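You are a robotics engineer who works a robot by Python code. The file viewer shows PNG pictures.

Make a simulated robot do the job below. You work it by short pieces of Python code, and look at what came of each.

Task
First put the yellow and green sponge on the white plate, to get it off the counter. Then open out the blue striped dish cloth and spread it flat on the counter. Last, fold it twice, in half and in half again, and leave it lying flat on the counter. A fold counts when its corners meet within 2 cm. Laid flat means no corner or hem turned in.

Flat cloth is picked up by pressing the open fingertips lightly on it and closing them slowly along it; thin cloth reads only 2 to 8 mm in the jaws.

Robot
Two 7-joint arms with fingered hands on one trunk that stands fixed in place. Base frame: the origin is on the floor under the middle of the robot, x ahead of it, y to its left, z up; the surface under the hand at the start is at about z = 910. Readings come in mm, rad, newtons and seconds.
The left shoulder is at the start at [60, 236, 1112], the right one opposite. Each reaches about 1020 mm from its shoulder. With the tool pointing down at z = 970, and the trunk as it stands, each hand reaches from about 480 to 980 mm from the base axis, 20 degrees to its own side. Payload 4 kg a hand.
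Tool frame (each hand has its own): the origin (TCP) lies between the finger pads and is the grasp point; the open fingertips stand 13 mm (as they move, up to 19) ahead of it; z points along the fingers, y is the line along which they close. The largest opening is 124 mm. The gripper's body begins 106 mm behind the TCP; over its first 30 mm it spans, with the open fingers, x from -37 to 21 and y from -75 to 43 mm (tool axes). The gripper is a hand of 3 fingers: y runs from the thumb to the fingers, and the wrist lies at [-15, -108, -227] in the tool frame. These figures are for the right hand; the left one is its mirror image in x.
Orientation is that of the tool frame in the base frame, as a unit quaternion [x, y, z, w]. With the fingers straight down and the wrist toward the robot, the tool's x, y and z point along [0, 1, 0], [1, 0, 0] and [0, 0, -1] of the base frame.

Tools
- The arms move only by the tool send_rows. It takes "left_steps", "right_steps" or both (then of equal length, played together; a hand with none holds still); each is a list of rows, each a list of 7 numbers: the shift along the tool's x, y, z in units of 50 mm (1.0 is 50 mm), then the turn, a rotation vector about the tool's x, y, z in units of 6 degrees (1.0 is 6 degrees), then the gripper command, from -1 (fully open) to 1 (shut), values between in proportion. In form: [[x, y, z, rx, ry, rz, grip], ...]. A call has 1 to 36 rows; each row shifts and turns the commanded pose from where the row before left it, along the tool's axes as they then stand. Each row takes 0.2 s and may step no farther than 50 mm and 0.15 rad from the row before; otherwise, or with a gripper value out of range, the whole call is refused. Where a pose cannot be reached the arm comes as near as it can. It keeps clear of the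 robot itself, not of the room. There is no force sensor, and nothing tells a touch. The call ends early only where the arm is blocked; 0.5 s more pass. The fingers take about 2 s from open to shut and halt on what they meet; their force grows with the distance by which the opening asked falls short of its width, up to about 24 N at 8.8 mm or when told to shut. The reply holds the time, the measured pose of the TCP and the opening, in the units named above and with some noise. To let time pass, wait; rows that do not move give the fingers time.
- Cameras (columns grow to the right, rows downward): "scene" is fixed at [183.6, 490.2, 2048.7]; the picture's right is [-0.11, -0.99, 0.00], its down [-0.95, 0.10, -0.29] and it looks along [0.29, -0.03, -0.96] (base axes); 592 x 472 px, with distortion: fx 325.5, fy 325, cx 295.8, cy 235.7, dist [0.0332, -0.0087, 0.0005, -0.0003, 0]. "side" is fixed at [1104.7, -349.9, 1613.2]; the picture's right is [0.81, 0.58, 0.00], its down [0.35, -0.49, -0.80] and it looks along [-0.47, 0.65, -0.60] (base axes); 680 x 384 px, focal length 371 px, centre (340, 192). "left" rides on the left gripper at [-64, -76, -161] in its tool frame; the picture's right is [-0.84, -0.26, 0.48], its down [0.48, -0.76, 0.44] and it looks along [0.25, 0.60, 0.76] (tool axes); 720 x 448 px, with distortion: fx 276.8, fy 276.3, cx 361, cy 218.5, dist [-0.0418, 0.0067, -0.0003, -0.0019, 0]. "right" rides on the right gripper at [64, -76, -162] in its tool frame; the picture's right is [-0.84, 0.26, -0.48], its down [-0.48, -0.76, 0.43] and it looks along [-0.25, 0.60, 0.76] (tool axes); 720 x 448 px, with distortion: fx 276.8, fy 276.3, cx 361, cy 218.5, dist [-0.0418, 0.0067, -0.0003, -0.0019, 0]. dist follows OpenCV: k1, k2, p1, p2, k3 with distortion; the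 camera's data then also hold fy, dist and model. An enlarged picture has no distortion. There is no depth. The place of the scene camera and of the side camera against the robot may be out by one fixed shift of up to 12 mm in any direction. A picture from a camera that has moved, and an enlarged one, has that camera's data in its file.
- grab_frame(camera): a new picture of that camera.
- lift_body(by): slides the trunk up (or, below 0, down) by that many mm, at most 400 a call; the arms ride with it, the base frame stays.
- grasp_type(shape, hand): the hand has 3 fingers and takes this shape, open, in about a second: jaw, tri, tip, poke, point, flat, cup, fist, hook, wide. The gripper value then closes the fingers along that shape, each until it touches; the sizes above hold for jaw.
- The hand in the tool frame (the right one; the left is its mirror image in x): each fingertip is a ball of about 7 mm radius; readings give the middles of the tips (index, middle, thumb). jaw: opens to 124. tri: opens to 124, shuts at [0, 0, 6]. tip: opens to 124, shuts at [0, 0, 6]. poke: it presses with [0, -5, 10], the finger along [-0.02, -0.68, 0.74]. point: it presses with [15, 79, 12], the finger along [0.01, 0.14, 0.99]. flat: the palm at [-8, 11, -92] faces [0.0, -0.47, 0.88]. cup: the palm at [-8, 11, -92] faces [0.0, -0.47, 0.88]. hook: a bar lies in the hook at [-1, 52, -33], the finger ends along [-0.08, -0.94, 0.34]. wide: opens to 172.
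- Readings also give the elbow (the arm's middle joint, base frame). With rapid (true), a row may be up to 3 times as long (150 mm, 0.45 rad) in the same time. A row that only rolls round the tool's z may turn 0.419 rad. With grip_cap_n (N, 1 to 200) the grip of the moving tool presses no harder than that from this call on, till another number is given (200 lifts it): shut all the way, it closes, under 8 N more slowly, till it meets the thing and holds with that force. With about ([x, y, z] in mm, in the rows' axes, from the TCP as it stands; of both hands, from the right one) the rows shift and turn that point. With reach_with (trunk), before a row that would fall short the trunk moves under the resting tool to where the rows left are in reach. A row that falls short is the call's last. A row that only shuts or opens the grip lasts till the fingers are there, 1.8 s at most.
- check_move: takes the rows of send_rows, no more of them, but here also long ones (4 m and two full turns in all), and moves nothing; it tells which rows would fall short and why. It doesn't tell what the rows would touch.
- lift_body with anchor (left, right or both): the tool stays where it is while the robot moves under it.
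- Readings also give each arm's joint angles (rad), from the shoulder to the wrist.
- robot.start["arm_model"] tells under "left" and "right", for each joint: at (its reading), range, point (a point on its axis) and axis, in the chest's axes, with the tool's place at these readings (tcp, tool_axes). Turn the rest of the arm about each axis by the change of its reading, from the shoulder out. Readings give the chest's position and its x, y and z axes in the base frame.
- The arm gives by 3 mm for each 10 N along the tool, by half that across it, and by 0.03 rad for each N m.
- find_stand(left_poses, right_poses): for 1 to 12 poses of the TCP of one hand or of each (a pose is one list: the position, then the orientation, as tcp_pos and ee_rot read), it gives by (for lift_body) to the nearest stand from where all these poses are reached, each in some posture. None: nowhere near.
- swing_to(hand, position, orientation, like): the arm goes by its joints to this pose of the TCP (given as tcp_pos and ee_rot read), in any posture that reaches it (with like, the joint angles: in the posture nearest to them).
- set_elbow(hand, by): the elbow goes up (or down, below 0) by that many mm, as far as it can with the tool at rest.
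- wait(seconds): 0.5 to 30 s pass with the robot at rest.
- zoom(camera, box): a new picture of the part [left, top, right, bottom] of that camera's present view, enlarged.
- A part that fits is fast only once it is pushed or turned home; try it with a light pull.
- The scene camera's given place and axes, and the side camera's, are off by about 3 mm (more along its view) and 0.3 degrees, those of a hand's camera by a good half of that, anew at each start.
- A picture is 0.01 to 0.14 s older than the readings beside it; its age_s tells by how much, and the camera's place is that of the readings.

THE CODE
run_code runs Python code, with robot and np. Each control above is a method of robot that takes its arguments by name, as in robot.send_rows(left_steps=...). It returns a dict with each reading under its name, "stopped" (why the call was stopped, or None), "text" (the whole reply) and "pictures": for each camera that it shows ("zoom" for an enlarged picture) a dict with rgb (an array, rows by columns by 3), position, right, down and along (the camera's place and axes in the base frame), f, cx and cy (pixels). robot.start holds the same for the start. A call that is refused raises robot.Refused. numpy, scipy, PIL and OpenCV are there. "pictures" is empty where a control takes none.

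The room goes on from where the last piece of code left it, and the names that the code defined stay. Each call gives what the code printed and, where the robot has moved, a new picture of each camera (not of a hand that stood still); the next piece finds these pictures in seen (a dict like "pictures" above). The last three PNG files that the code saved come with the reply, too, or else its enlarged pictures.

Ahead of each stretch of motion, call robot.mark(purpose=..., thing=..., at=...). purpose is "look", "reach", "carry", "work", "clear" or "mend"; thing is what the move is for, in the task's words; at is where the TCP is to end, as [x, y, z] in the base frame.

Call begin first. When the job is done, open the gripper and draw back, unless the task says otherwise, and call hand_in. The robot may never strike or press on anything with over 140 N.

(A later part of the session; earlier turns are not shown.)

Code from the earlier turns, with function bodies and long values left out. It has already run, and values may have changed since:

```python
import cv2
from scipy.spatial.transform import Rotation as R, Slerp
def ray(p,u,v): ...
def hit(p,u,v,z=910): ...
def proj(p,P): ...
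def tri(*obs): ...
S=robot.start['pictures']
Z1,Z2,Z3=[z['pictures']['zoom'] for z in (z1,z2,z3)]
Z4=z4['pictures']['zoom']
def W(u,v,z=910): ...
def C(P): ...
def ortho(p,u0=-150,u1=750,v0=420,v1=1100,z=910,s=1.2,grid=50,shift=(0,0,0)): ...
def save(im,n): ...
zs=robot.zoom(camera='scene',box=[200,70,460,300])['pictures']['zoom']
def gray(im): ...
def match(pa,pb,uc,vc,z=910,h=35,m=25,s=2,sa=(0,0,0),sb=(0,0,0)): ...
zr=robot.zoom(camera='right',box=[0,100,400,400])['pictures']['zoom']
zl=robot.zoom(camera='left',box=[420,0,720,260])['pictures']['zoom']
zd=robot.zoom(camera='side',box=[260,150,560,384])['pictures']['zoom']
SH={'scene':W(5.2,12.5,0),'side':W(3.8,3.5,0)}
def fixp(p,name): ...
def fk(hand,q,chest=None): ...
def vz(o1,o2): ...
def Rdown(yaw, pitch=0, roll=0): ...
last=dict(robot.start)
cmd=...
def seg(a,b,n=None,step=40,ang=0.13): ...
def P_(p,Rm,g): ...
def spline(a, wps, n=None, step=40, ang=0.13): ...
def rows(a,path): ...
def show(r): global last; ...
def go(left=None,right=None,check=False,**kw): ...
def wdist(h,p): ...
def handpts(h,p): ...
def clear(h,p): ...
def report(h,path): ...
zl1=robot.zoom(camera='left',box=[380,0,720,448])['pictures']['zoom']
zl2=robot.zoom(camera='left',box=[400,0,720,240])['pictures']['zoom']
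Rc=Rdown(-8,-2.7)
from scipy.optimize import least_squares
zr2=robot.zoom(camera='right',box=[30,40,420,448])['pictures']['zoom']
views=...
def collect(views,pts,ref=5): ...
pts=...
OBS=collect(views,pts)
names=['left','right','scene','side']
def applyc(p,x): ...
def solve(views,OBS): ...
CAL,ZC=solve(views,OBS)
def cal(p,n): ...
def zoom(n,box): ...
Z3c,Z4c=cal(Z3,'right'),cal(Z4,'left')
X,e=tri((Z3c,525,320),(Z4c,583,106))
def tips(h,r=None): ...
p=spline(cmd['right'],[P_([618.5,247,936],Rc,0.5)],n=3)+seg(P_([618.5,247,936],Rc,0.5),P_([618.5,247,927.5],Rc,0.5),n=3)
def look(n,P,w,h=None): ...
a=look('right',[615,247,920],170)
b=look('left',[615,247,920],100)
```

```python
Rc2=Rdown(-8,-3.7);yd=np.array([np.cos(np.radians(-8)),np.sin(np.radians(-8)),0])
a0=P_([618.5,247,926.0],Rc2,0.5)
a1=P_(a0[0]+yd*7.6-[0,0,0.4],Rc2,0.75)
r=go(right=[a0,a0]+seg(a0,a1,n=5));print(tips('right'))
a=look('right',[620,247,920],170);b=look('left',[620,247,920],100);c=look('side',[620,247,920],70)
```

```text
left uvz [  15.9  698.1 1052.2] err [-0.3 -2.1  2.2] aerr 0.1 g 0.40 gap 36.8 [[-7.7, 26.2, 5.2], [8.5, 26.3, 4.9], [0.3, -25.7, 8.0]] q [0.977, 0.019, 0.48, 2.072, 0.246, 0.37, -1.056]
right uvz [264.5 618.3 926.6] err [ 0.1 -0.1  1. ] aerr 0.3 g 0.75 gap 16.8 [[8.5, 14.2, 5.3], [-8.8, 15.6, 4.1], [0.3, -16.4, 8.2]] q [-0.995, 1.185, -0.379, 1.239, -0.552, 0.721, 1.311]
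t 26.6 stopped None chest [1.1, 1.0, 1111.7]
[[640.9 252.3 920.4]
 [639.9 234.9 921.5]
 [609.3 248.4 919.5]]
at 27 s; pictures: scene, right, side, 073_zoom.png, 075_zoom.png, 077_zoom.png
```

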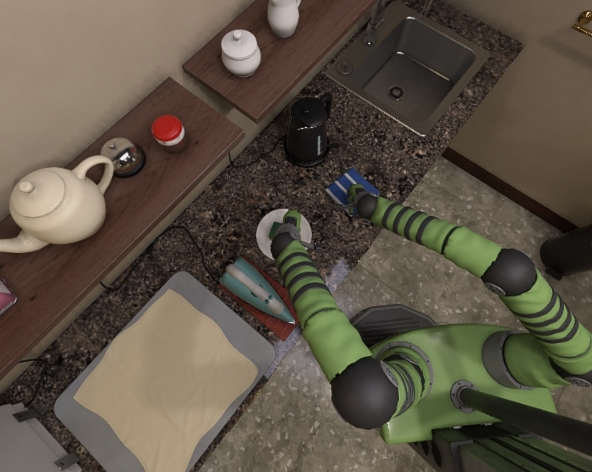

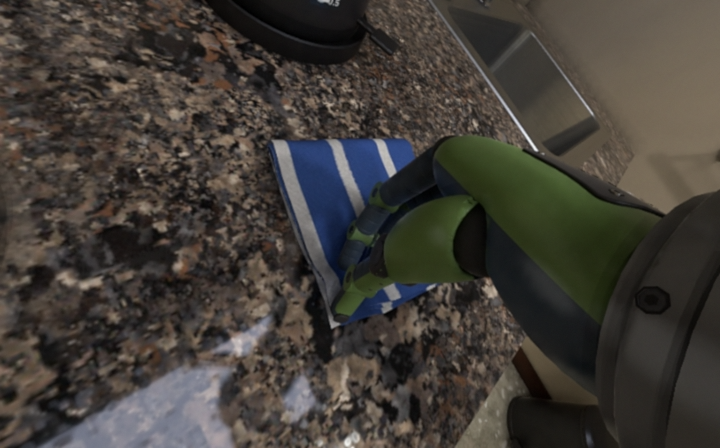

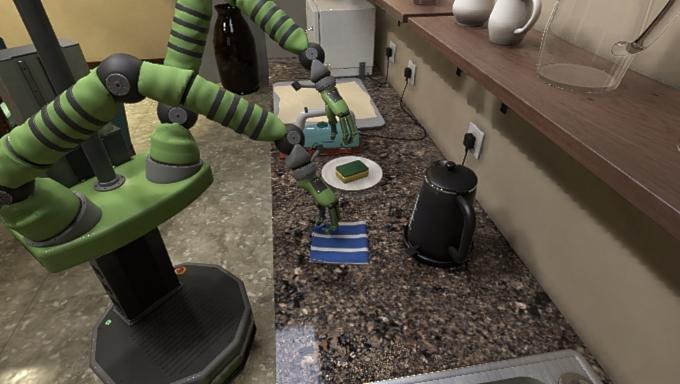

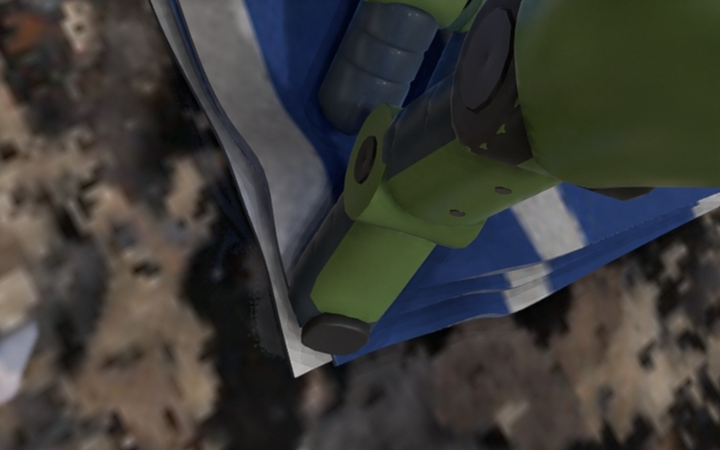

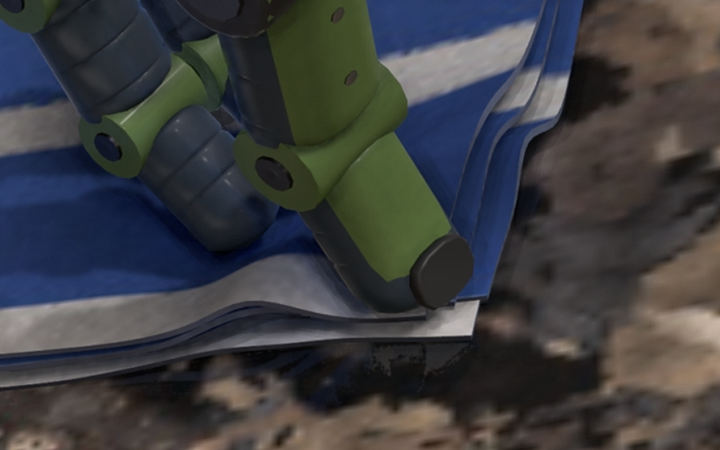

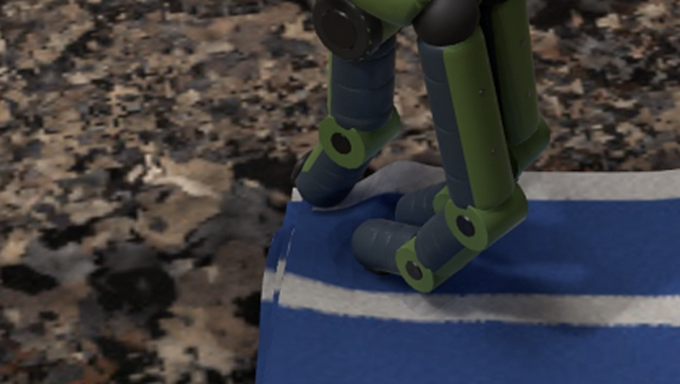

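```python
Rpin=Rdown(80,24)
tipoff=np.array([15,79,5.])
pin0=np.array([592,246,965.])
tgt=pin0-Rpin@tipoff;print(tgt)
robot.mark(purpose='mend',thing='blue striped dish cloth',at=[float(x) for x in tgt])
c0=cmd['right']
p=[P_(c0[0]+[0,0,4],c0[1],0.7)]
p+=spline(p[-1],[P_(c0[0]+[-3,-4,30],Rdown(0,0),0.4),P_(tgt,Rpin,-1)])
report('right',p)
r=go(right=p)
r=robot.grasp_type(shape='point',hand='right');show(r);print(tips('right'))
b=look('left',[610,240,915],110);c=look('side',[690,225,920],90);a=look('right',[600,240,915],220)
```

```text
[593.9 170.3 937.4]
right 17 rows; wrist max 675 {'kettle': 170, 'handle': 271, 'switch': 172, 'shelf': 318}
left uvz [  14.3  699.3 1051.7] err [-2.  -0.9  1.7] aerr 0.1 g 0.40 gap 36.8 [[-7.7, 26.2, 5.2], [8.5, 26.3, 4.9], [0.3, -25.7, 8.0]] q [0.977, 0.021, 0.48, 2.07, 0.244, 0.37, -1.054]
right uvz [292.4 542.2 946.6] err [-3.3 -0.2  9.2] aerr 0.7 g -1.00 gap 117.9 [[8.1, 68.9, 4.2], [-9.0, 69.1, 4.4], [1.3, -67.4, 3.4]] q [-0.714, 0.93, -0.454, 1.738, -1.461, -0.853, 0.791]
t 30.6 stopped None chest [1.1, 3.3, 1111.1]
left uvz [  14.6  699.2 1052.2] err [-1.7 -1.   2.2] aerr 0.1 g 0.40 gap 36.8 [[-7.7, 26.2, 5.2], [8.5, 26.3, 4.9], [0.3, -25.7, 8.0]] q [0.977, 0.017, 0.48, 2.072, 0.25, 0.372, -1.059]
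right uvz [295.4 540.1 940.7] err [-0.2 -2.4  3.3] aerr 0.3 g -1.00 gap 0.0 [[15.3, 81.9, 3.0], [-9.6, -13.2, -65.1], [22.3, 52.1, -31.3]] q [-0.702, 0.939, -0.449, 1.745, -1.442, -0.862, 0.759]
t 32.2 stopped None chest [1.2, 2.1, 1111.1]
[[590.  246.4 971.1]
 [594.6 129.3 994.9]
 [575.9 207.1 990.3]]
at 32 s; pictures: scene, right, side, 082_zoom.png, 084_zoom.png, 086_zoom.png
```

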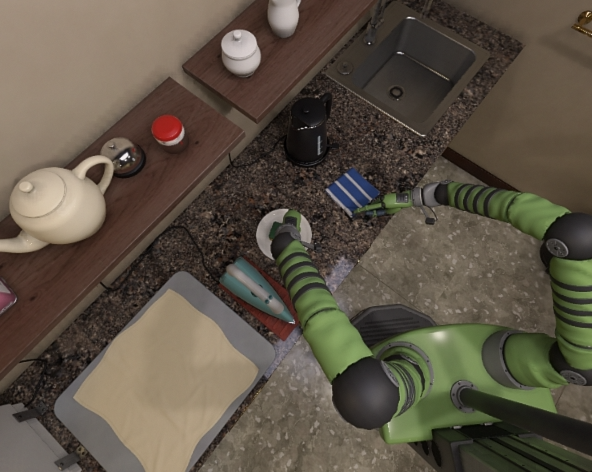

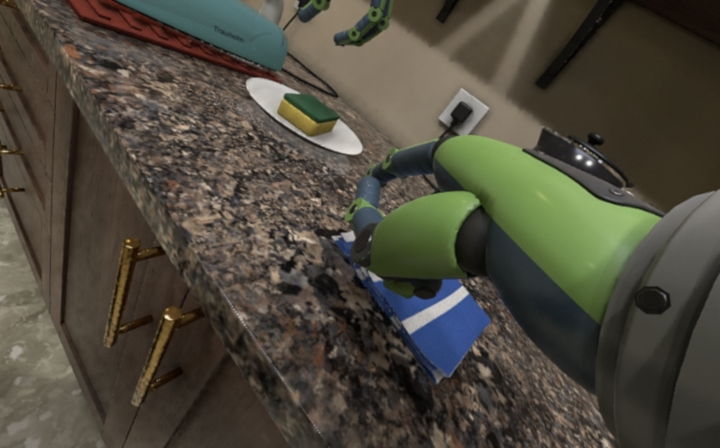

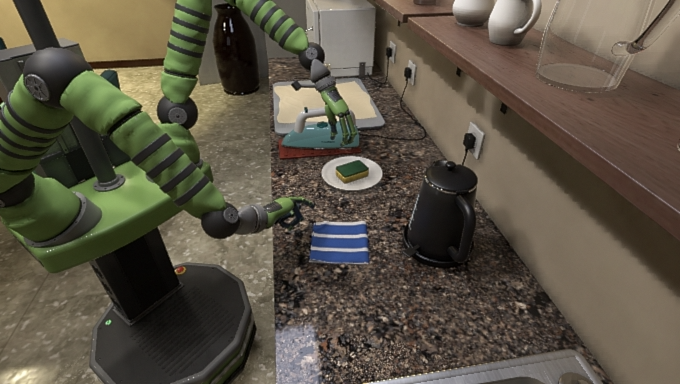

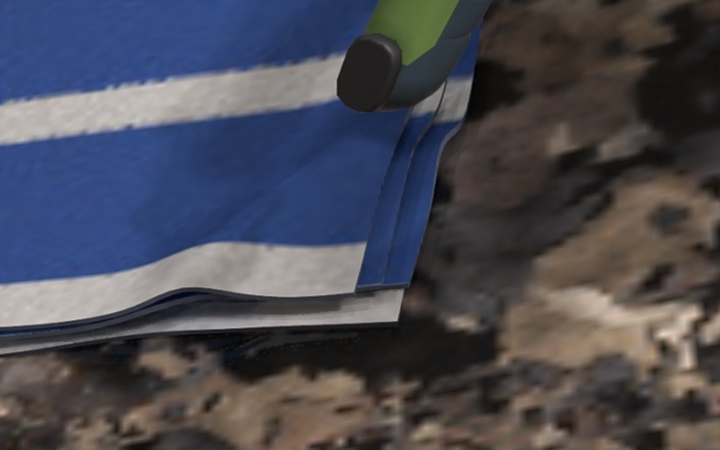

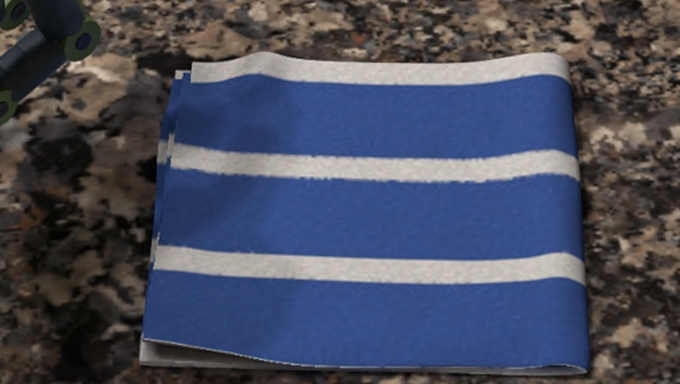

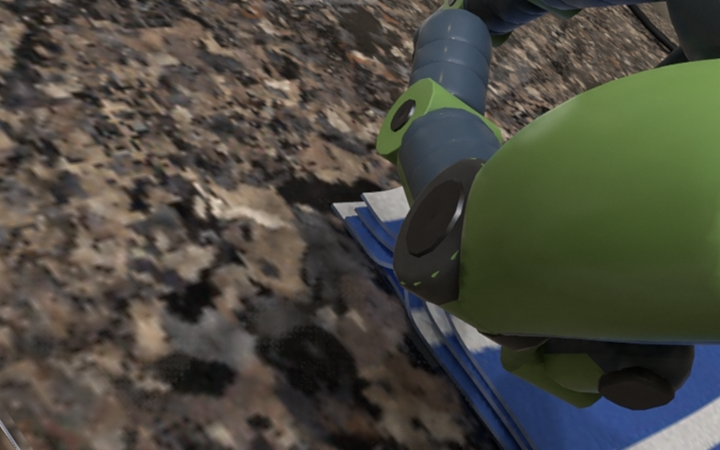

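```python
a=look('right',[600,248,913],75);b=look('left',[600,248,913],50);c=look('side',[600,248,913],40)
```

```text
at 32 s; pictures: 089_zoom.png, 091_zoom.png, 093_zoom.png
```

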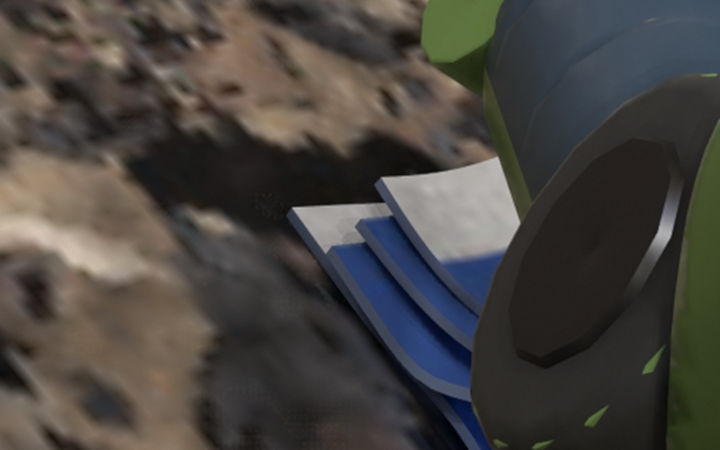

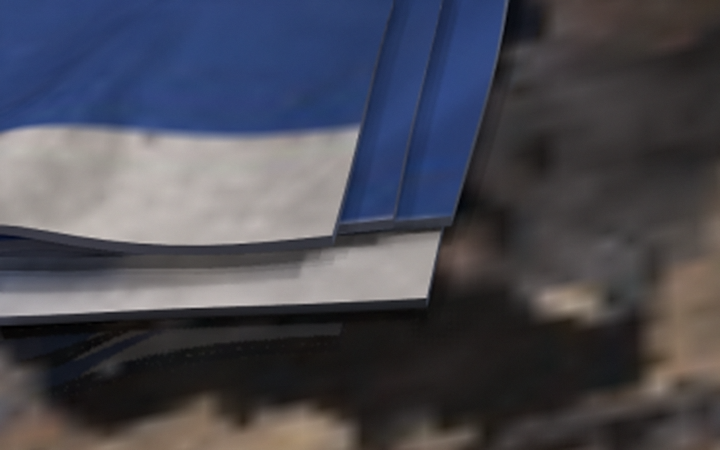

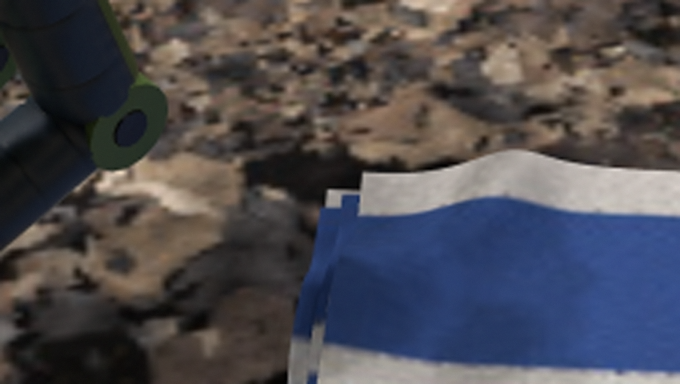

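```python
K={}
for nm,pa,pb,pc in [('L1',(380,178),(334,235),(363,172)),('L2',(361,219),(395,217),(342,195)),('L3',(332,246),(454,217),(321,208)),('L4',(293,207),(428,298),(327,190))]:
    X,e=tri((a,*pa),(b,*pb),(c,*pc));K[nm]=X;print(nm,X,C(X),e)
print('L1 front hem',hit(b,393,0,917),'L2',hit(b,442,0,915.5))
print('tip',tips('right')[0],proj(b,tips('right')[0]))
def tipcmd(tip,Rm,off): return np.array(tip,float)-Rm@np.array(off,float)
OFFP=np.array([15.3,81.9,3.0])
Rpin=Rdown(80,20)
pinpt=np.array([597,242.5,921])
for yaw in(-15,-30):
    Rl=Rdown(yaw,-3.7);yd=Rl[:,1]*[1,1,0]
    th=K['L1']+np.array([17,0,0])
    tl=th+yd*23.5;tl[2]=927
    pl=spline(cmd['left'],[P_([tl[0]-15,tl[1]+40,990],Rl,0.5),P_(tl,Rl,0.5)])
    pr=spline(cmd['right'],[P_(tipcmd(pinpt,Rpin,OFFP),Rpin,-1)],n=4)
    go(left=pl,right=pr,check=True)
    print(tipcmd(pinpt,Rpin,OFFP))
Rm=Rpin;T=tipcmd(pinpt,Rpin,OFFP)
print(T+np.array(last['right_fingertips'])@Rm.T, T+Rm@[64,-76,-162],T+Rm@[0,-46,-75])
```

```text
L1 [599.7 251.9 916.6] [241.7 603.9 916.6] [0.4, 0.6, 0.8]
L2 [598.6 247.2 914.3] [244.3 599.8 914.3] [0.4, 0.7, 0.8]
L3 [596.3 244.  912.2] [244.9 596.  912.2] [0.3, 0.7, 0.8]
L4 [593.  249.8 910.6] [238.5 597.7 910.6] [0.3, 0.6, 0.7]
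L1 front hem [612.8 231.9 917. ] L2 [610.6 229.4 915.5]
tip [590.  246.4 971.1] [[ 473.3 -289.4]]
every row is in reach
left fingertips at the last pose, as now bent (base frame): [[660.0, 230.0, 922.0], [665.0, 247.0, 922.0], [613.0, 251.0, 922.0]]
right fingertips at the last pose, as now bent (base frame): [[596.0, 242.0, 923.0], [601.0, 127.0, 954.0], [582.0, 204.0, 944.0]]
[598.5 163.  895.8]
every row is in reach
left fingertips at the last pose, as now bent (base frame): [[653.0, 220.0, 921.0], [663.0, 234.0, 921.0], [613.0, 252.0, 922.0]]
right fingertips at the last pose, as now bent (base frame): [[596.0, 242.0, 923.0], [601.0, 127.0, 954.0], [582.0, 204.0, 944.0]]
[598.5 163.  895.8]
[[597.  242.5 921. ]
 [602.  127.2 952.5]
 [583.2 204.6 943. ]] [ 513.5   49.3 1022. ] [586.6  95.2 950.6]
at 32 s; pictures: scene, side
```

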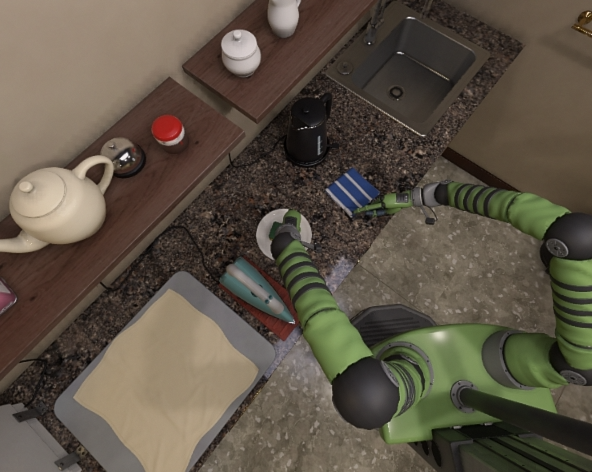

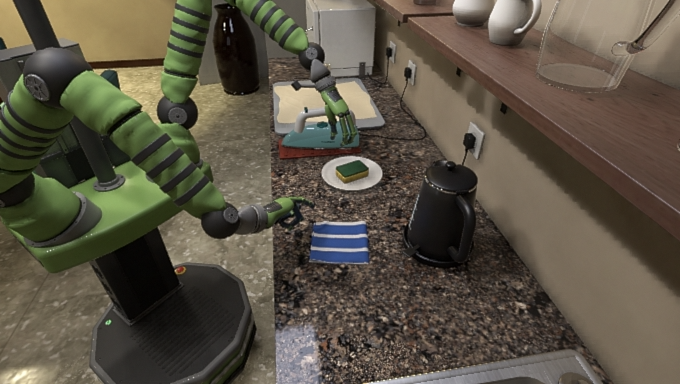

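```python
b=look('left',[590,180,975],260);c=look('side',[590,170,985],110)
for im,n in((b,'b.png'),(c,'c.png')):
    I=im['rgb'].copy()
    for t in proj(im,tips('right')): cv2.circle(I,(int(t[0]),int(t[1])),4,(255,0,0),-1)
    save(I,n)
```

```text
at 32 s; pictures: b.png, c.png
```

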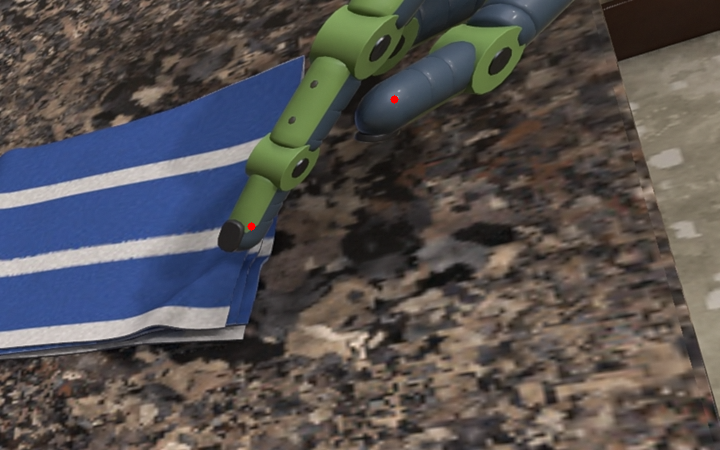

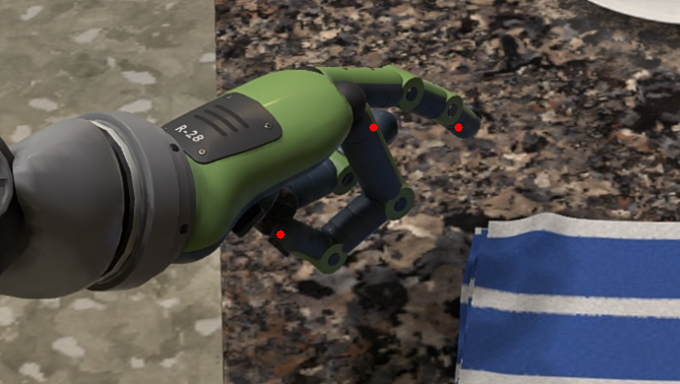

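```python
def pose(h,r=None):
    r=r or last;return np.array(r[h+'_tcp_pos']),R.from_quat(r[h+'_ee_rot']).as_matrix()
def totool(h,X,r=None): p,Rm=pose(h,r);return Rm.T@(X-p)
def onplane(h,pic,u,v,x):
    o,d=ray(pic,u,v);p,Rm=pose(h);o=Rm.T@(o-p);d=Rm.T@d;return o+d*(x-o[0])/d[0]
J={'dip':onplane('right',c,333,259,-17),'pip':onplane('right',c,399,203,-17)}
X,e=tri((b,497,62),(c,346,178));J['thumbIP']=totool('right',X);print(e)
print(J)
b2=look('left',tips('right')[0],40);c2=look('side',tips('right')[0],30)
print(proj(b2,tips('right')[0]),proj(c2,tips('right')[0]),'px/mm',b2['f']/((tips('right')[0]-b2['position'])@b2['along']),c2['f']/((tips('right')[0]-c2['position'])@c2['along']))
for pitch in (0,8,15,20):
    Rm=Rdown(80,pitch);print(pitch,{k:round((Rm@(v-OFFP))[2],1) for k,v in J.items()})
```

```text
[6.3, 6.3]
{'dip': array([-17. ,  -4.3, -38.6]), 'pip': array([-17. ,  32.2, -32. ]), 'thumbIP': array([ 21. ,  24.2, -30.6])}
[[364.4 228.7]] [[345.9 199.8]] px/mm 15.826868470963998 5.8748951218425445
0 {'dip': np.float64(41.6), 'pip': np.float64(35.0), 'thumbIP': np.float64(33.6)}
8 {'dip': np.float64(29.2), 'pip': np.float64(27.8), 'thumbIP': np.float64(25.2)}
15 {'dip': np.float64(17.9), 'pip': np.float64(21.0), 'thumbIP': np.float64(17.5)}
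20 {'dip': np.float64(9.7), 'pip': np.float64(15.9), 'thumbIP': np.float64(11.9)}
at 32 s; pictures: 102_zoom.png, 104_zoom.png
```

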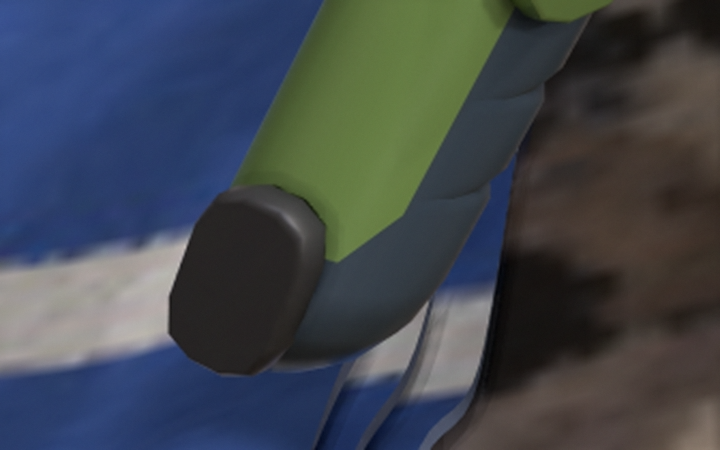

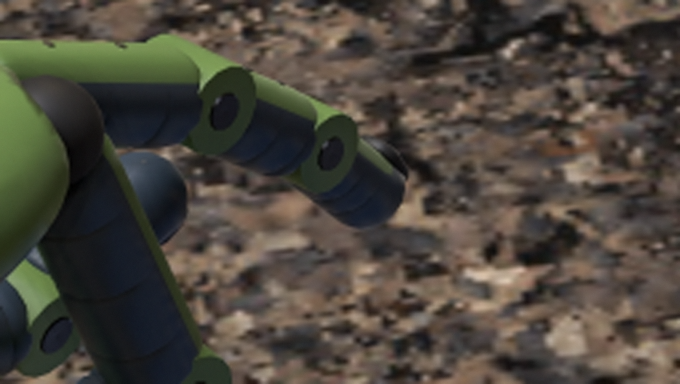

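```python
X,e=tri((b2,325,256),(c2,363,186));print(X,e,X-tips('right')[0],totool('right',X))
OFFV=totool('right',X)
Rpin=Rdown(80,16)
err=np.array(last['right_tcp_pos'])-cmd['right'][0];print('err',err)
PIN=np.array([597.5,245.0,927.0])
T=PIN-Rpin@OFFV-[0,0,2]
robot.mark(purpose='reach',thing='blue striped dish cloth, lower layers (pin them)',at=[float(x) for x in T-[0,0,8]])
r=go(right=spline(cmd['right'],[P_(T,Rpin,-1)],n=5))
p_,R_=pose('right');print('ball',p_+R_@OFFV)
b=look('left',PIN,50);c=look('side',PIN,40);a=look('right',PIN,80)
print(proj(b,p_+R_@OFFV),proj(c,p_+R_@OFFV))
```

```text
[590.3 249.9 971.9] [0.6, 0.6] [0.3 3.5 0.9] [15.6 85.4  3.6]
err [-1.9 -1.5  3.3]
left uvz [  15.6  698.5 1052.2] err [-0.7 -1.7  2.2] aerr 0.1 g 0.40 gap 36.8 [[-7.7, 26.2, 5.2], [8.5, 26.3, 4.9], [0.3, -25.7, 8.0]] q [0.977, 0.019, 0.48, 2.073, 0.248, 0.37, -1.058]
right uvz [304.4 537.4 906.7] err [-1.5 -1.3  1.8] aerr 0.3 g -1.00 gap 0.0 [[15.5, 78.5, 5.2], [-9.6, -12.0, -71.7], [19.9, 49.8, -31.3]] q [-0.744, 1.002, -0.506, 1.693, -1.534, -0.812, 0.871]
t 33.7 stopped None chest [2.1, 1.5, 1112.6]
ball [595.2 245.1 927.2]
[[387.8 240.4]] [[343.8 194.5]]
at 34 s; pictures: scene, right, side, 107_zoom.png, 109_zoom.png, 111_zoom.png
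```

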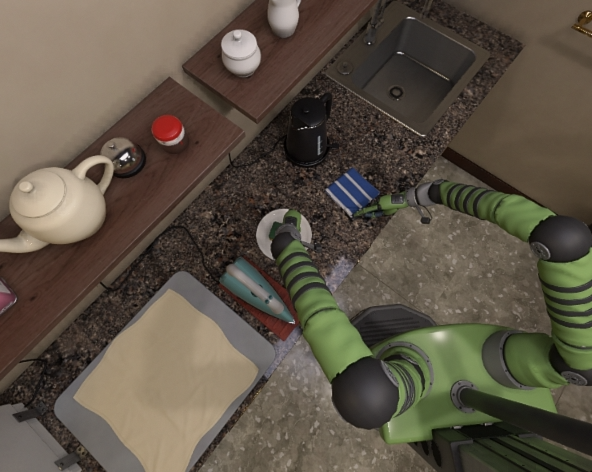

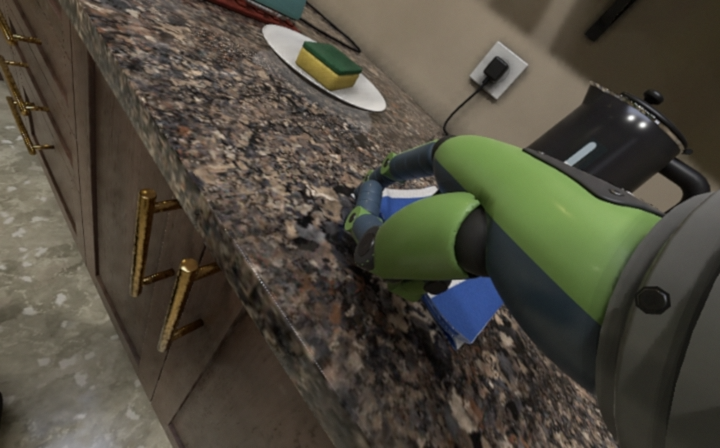

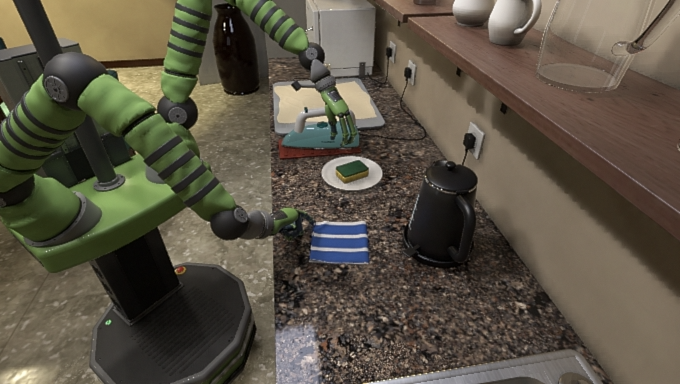

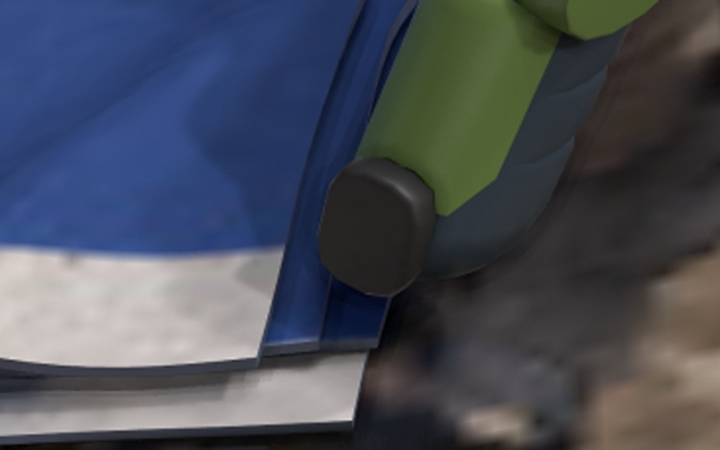

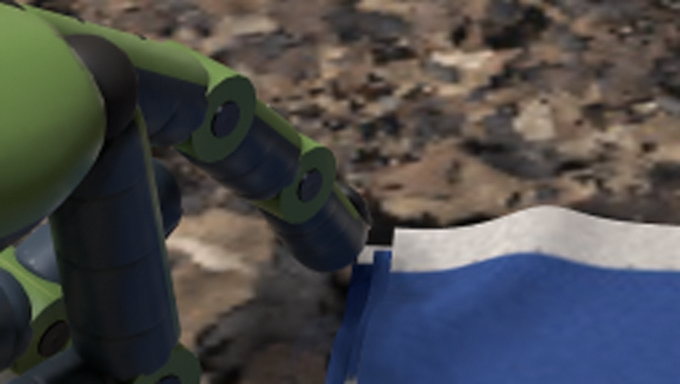

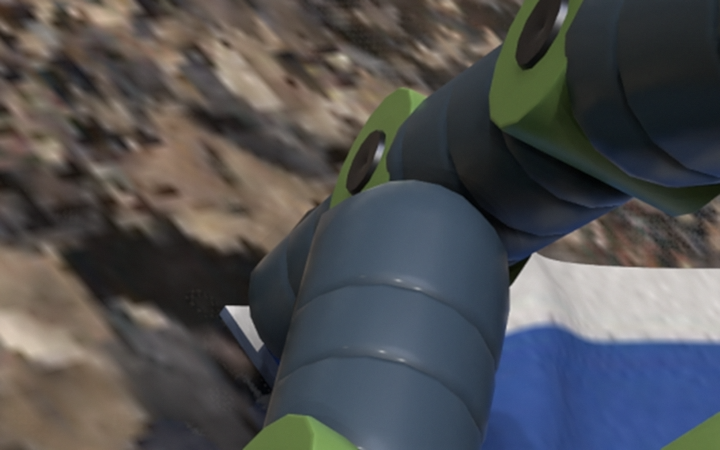

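```python
X,e=tri((b,452,176),(c,323,227));print(X,e,'reading',tips('right')[0],totool('right',X))
print('px/mm',b['f']/((X-b['position'])@b['along']),c['f']/((X-c['position'])@c['along']))
for nm,pb,pc in [('L1',(258,358),(395,227)),('L2',(320,341),(375,251)),('L3',(376,339),(354,263))]:
    K[nm],e=tri((b,*pb),(c,*pc));print(nm,K[nm],e)
av=np.array([0.548,-0.837,0]);bv=np.array([0.837,0.548,0])
for k,v in list(K.items())+[('ball',X)]: print(k,'a,b,z',np.array([(v-K['L1'])@av,(v-K['L1'])@bv,v[2]]))
BALL=X
```

```text
[596.6 237.7 925.7] [0.0, 0.0] reading [594.3 238.9 923.7] [12.9 78.3  3. ]
px/mm 12.75648053738592 5.769743050951167
L1 [600.8 251.9 917.7] [0.0, 0.0]
L2 [599.9 247.1 915. ] [0.1, 0.1]
L3 [597.6 244.1 913.2] [0.0, 0.0]
L1 a,b,z [  0.    0.  917.7]
L2 a,b,z [  3.5  -3.4 915. ]
L3 a,b,z [  4.8  -6.9 913.2]
L4 a,b,z [ -2.5  -7.6 910.6]
ball a,b,z [  9.6 -11.3 925.7]
at 34 s; pictures: none, as the robot has not moved
```

```python
c0=cmd['right'];d=av*(-4.6)+bv*5.2
a1=P_(c0[0]+d+[0,0,-1.0],c0[1],-1);a2=P_(c0[0]+d+[0,0,-6.5],c0[1],-1)
r=go(right=seg(c0,a1,n=2)+[a1]+seg(a1,a2,n=3)+[a2]);print(tips('right'))
b=look('left',PIN-[0,0,6],50);c=look('side',PIN-[0,0,6],40)
```

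```text
left uvz [  15.5  698.4 1052.3] err [-0.8 -1.8  2.3] aerr 0.1 g 0.40 gap 36.8 [[-7.7, 26.2, 5.2], [8.5, 26.3, 4.9], [0.3, -25.7, 8.0]] q [0.977, 0.019, 0.48, 2.072, 0.248, 0.37, -1.058]
right uvz [301.3 543.6 900.3] err [-1.1 -1.2  1.9] aerr 0.4 g -1.00 gap 0.0 [[15.4, 77.7, 4.4], [-9.6, -12.0, -71.7], [19.9, 49.8, -31.3]] q [-0.738, 1.023, -0.494, 1.676, -1.518, -0.806, 0.862]
t 35.8 stopped None chest [2.0, 1.4, 1112.7]
[[596.4 244.4 918. ]
 [602.5 134.2 965.7]
 [585.6 208.9 944.4]]
at 36 s; pictures: scene, right, side, 115_zoom.png, 117_zoom.png
```

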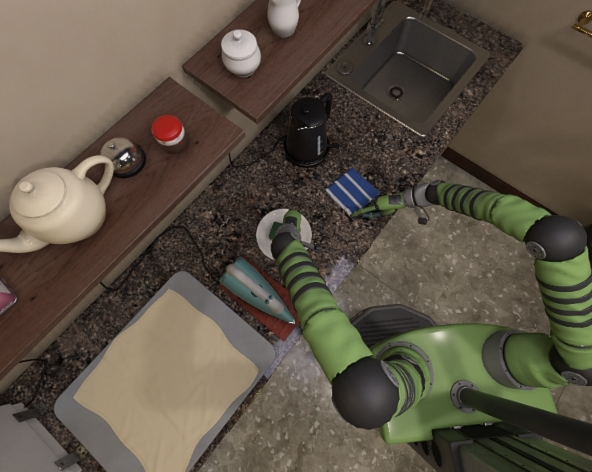

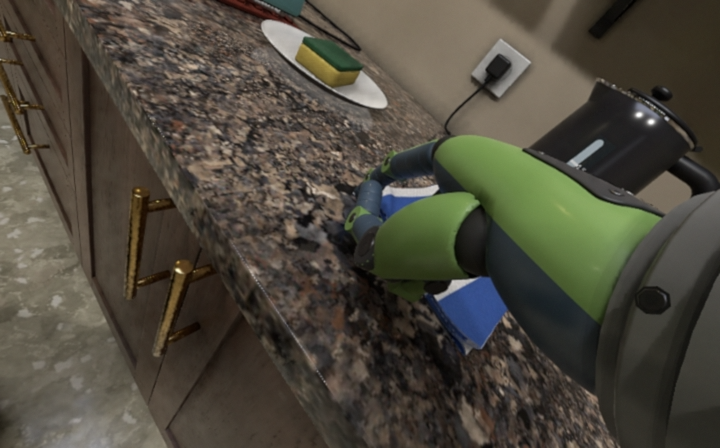

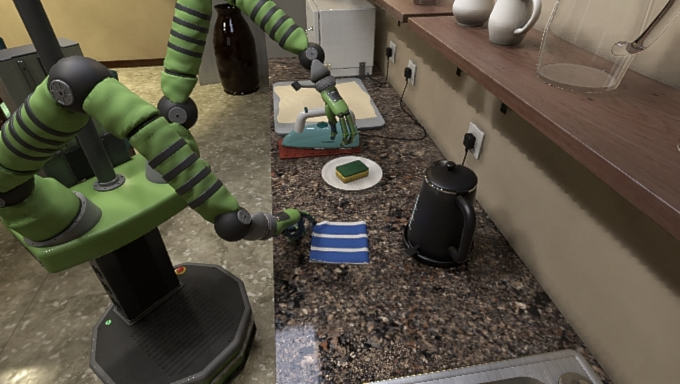

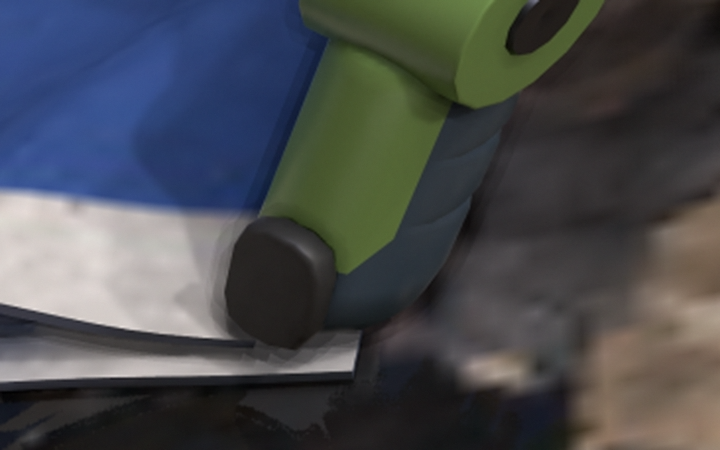

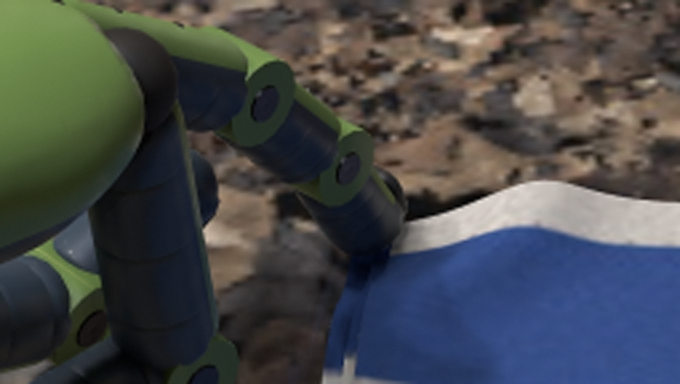

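```python
X,e=tri((b,348,228),(c,361,214));print(X,e,'a,b',(X-K['L1'])@av,(X-K['L1'])@bv)
for nm,q,z in [('L1',(255,341),914),('L4',(353,372),911.3)]:
    Y=hit(b,*q,z);print(nm,Y,(Y-K['L1'])@av,(Y-K['L1'])@bv)
a=look('right',PIN-[0,0,6],70);s=look('scene',PIN-[0,0,6],30)
b3=look('left',[625,245,918],110)
```

```text
[599.3 244.6 919.6] [0.2, 0.2] a,b 5.292236378666142 -5.226212904468062
L1 [600.7 252.6 914. ] -0.6945845749699786 0.2874102392815737
L4 [594.1 250.1 911.3] -2.2042989137799927 -6.632634215899792
at 36 s; pictures: 120_zoom.png, 122_zoom.png, 124_zoom.png
```

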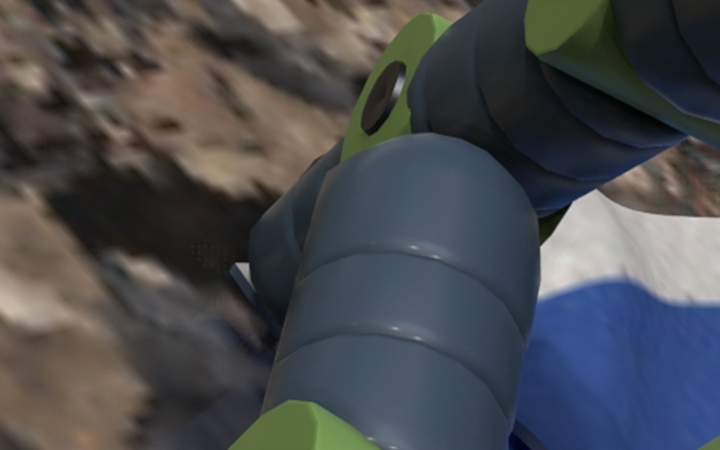

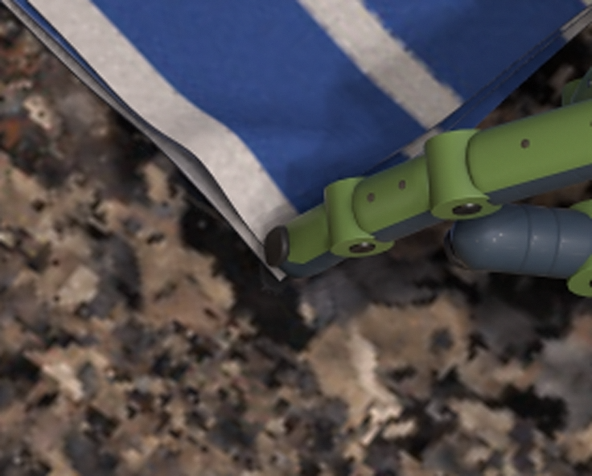

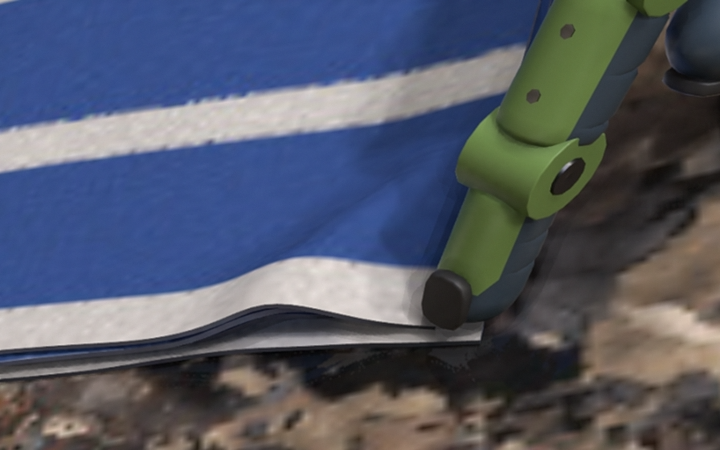

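```python
p_,R_=pose('right')
for nm,q in [('dip',(347,168)),('pip',(263,103)),('mcp',(125,85))]:
    t=onplane('right',c,*q,15.5-8 if nm!='mcp' else -9);t[0]=15.5;print(nm,t,p_+R_@t)
h1=zoom('left',[215,130,415,350]);h2=look('side',pose('left')[0]+[0,0,50],110)
```

```text
dip [ 15.5  77.4 -16. ] [595.2 238.4 937.5]
pip [ 15.5  67.9 -44.7] [592.2 221.5 962.4]
mcp [ 15.5  40.2 -92.2] [ 585.3  182.1 1000.1]
at 36 s; pictures: 125_zoom.png, 127_zoom.png
```

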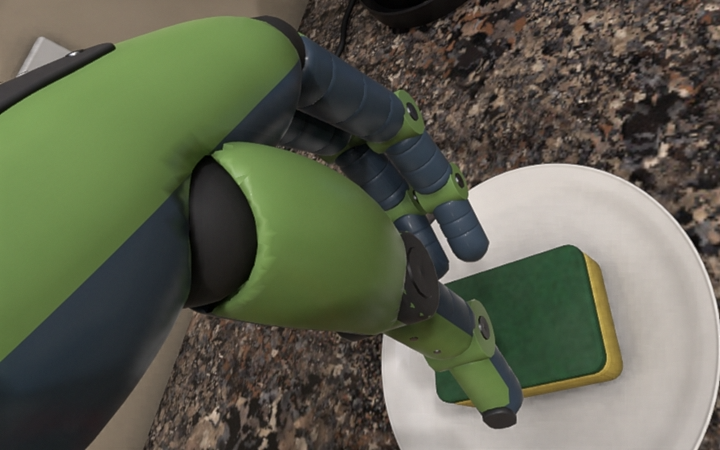

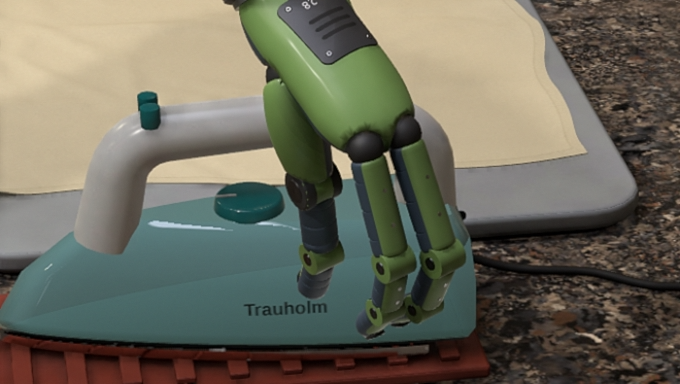

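```python
for nm,q1,q2 in [('thumbIP',(484,326),(307,262)),('thumbMCP',(420,280),(296,193)),('idxDIP',(461,183),(372,313)),('idxPIP',(411,110),(380,270)),('thumbtip',(497,398),(312,282)),('idxtip',(467,243),(371,323))]:
    X,e=tri((h1,*q1),(h2,*q2));print(nm,totool('left',X),e)
print(last['left_fingertips'])
```

```text
thumbIP [ -9.6 -12.7 -14.7] [0.9, 0.9]
thumbMCP [-12.7 -12.8 -55. ] [0.7, 0.7]
idxDIP [-15.5  40.7 -10.2] [0.4, 0.4]
idxPIP [-18.1  52.4 -40.9] [0.9, 0.9]
thumbtip [  2.5 -25.8   8.4] [0.5, 0.5]
idxtip [-5.3 27.7  6. ] [0.7, 0.7]
[[-7.7, 26.2, 5.2], [8.5, 26.3, 4.9], [0.3, -25.7, 8.0]]
at 36 s; pictures: none, as the robot has not moved
```

```python
Rl=Rdown(0,-4.5)
TL=np.array([643,246.0,936.])
robot.mark(purpose='reach',thing='blue striped dish cloth, top corner',at=[643,246,925])
pl=spline(cmd['left'],[P_([635,300,1010],Rdown(-2,-3),0.5),P_(TL+[2,4,22],Rl,0.5),P_(TL,Rl,0.5)])
c0=cmd['right'];pr=[P_(c0[0]-[0,0,1.2],c0[1],-1)]
report('left',pl)
r=go(left=pl,right=pr);print(tips('left'),tips('right')[0])
b=look('left',[625,246,918],170);c=look('side',[625,246,925],70);s=look('right',[625,246,925],200)
```

```text
left 11 rows; wrist max 505 {'kettle': 138, 'handle': 246, 'switch': 152, 'shelf': 182}
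left uvz [276.2 629.4 937.1] err [-0.1 -1.2  1.1] aerr 0.2 g 0.50 gap 32.0 [[-7.3, 23.5, 4.5], [9.1, 22.9, 4.8], [0.1, -23.5, 8.3]] q [-0.052, 0.504, -0.072, 1.96, -1.276, 0.269, 1.082]
right uvz [300.8 543.4 899.9] err [-1.6 -1.4  2.7] aerr 0.9 g -1.00 gap 0.0 [[14.3, 78.2, 4.4], [-9.6, -12.0, -71.7], [19.9, 49.8, -31.3]] q [-0.735, 1.021, -0.49, 1.681, -1.51, -0.808, 0.852]
t 38.5 stopped None chest [2.8, 1.4, 1111.8]
[[665.2 237.9 930.8]
 [664.6 254.3 930.5]
 [618.  245.3 930.6]] [597.1 244.7 918.4]
at 38 s; pictures: scene, left, side, 130_zoom.png, 132_zoom.png, 134_zoom.png
```

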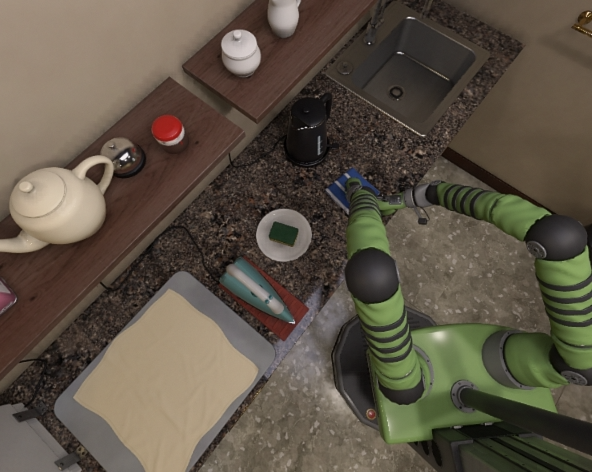

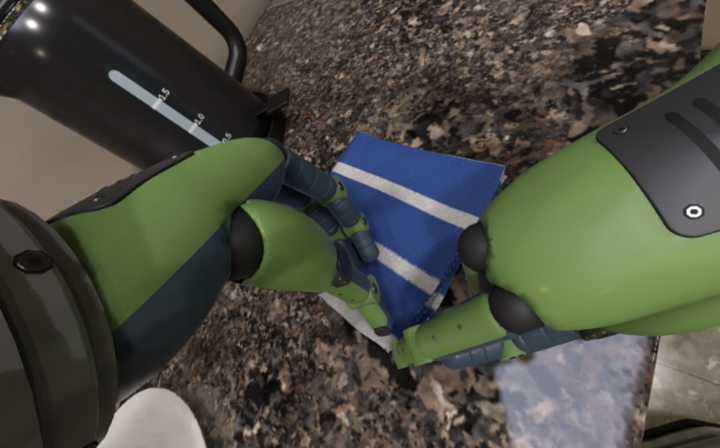

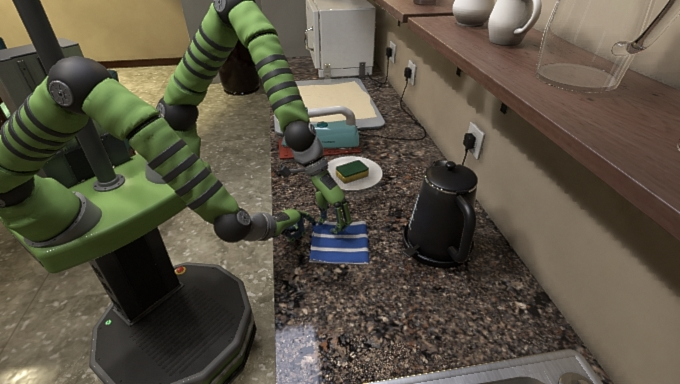

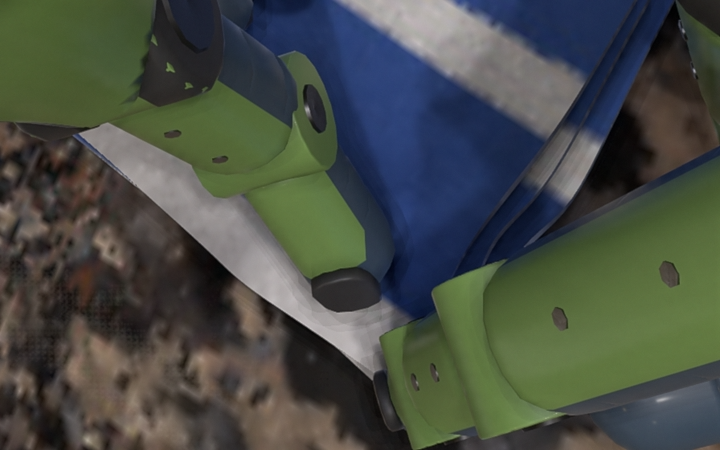

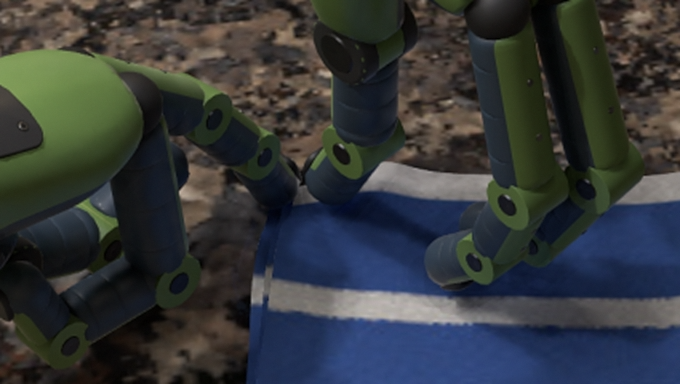

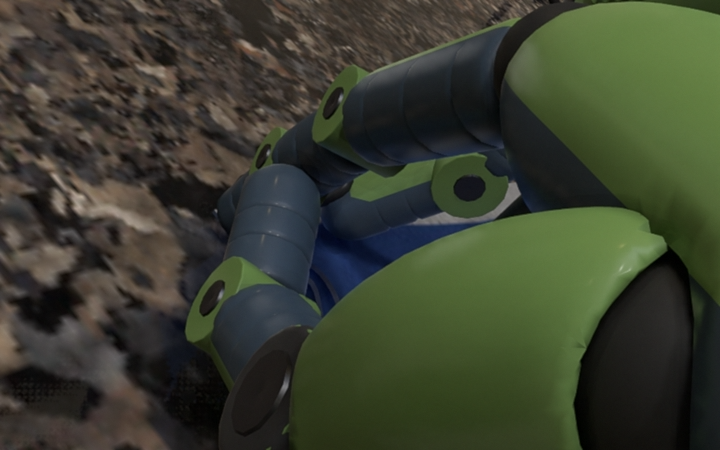

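```python
c0=cmd['left'];yd=np.array([1.,0,0])
a0=P_(c0[0]+[0.5,0,-11.7],Rl,0.5)
a1=P_(a0[0]+yd*7.6-[0,0,0.3],Rl,0.75)
c1=cmd['right'];pr=[P_(c1[0]-[0,0,0.7],c1[1],-1)]
r=go(left=seg(c0,a0,n=4)+[a0]+seg(a0,a1,n=5),right=pr);print(tips('left'),tips('right')[0])
b=look('left',[625,246,918],170);c=look('side',[625,246,925],70);s=look('scene',[625,246,920],40)
```

```text
left uvz [283.4 634.5 926.9] err [ 1.4 -1.8  2.9] aerr 0.3 g 0.75 gap 15.9 [[-8.0, 14.2, 4.4], [9.6, 15.1, 5.4], [0.0, -14.3, 7.9]] q [-0.063, 0.536, -0.091, 1.939, -1.3, 0.251, 1.112]
right uvz [301.1 544.4 898.9] err [-1.3 -0.4  2.4] aerr 1.0 g -1.00 gap 118.2 [[14.3, 78.2, 4.4], [-9.6, -12.0, -71.7], [19.9, 49.8, -31.3]] q [-0.733, 1.023, -0.489, 1.679, -1.508, -0.81, 0.85]
t 41.0 stopped None chest [2.7, 1.3, 1111.8]
[[664.6 235.7 921.5]
 [665.5 253.3 920.4]
 [636.  243.7 920.1]] [598.1 245.2 917.5]
at 41 s; pictures: scene, right, left, side, 138_zoom.png, 140_zoom.png, 142_zoom.png
```

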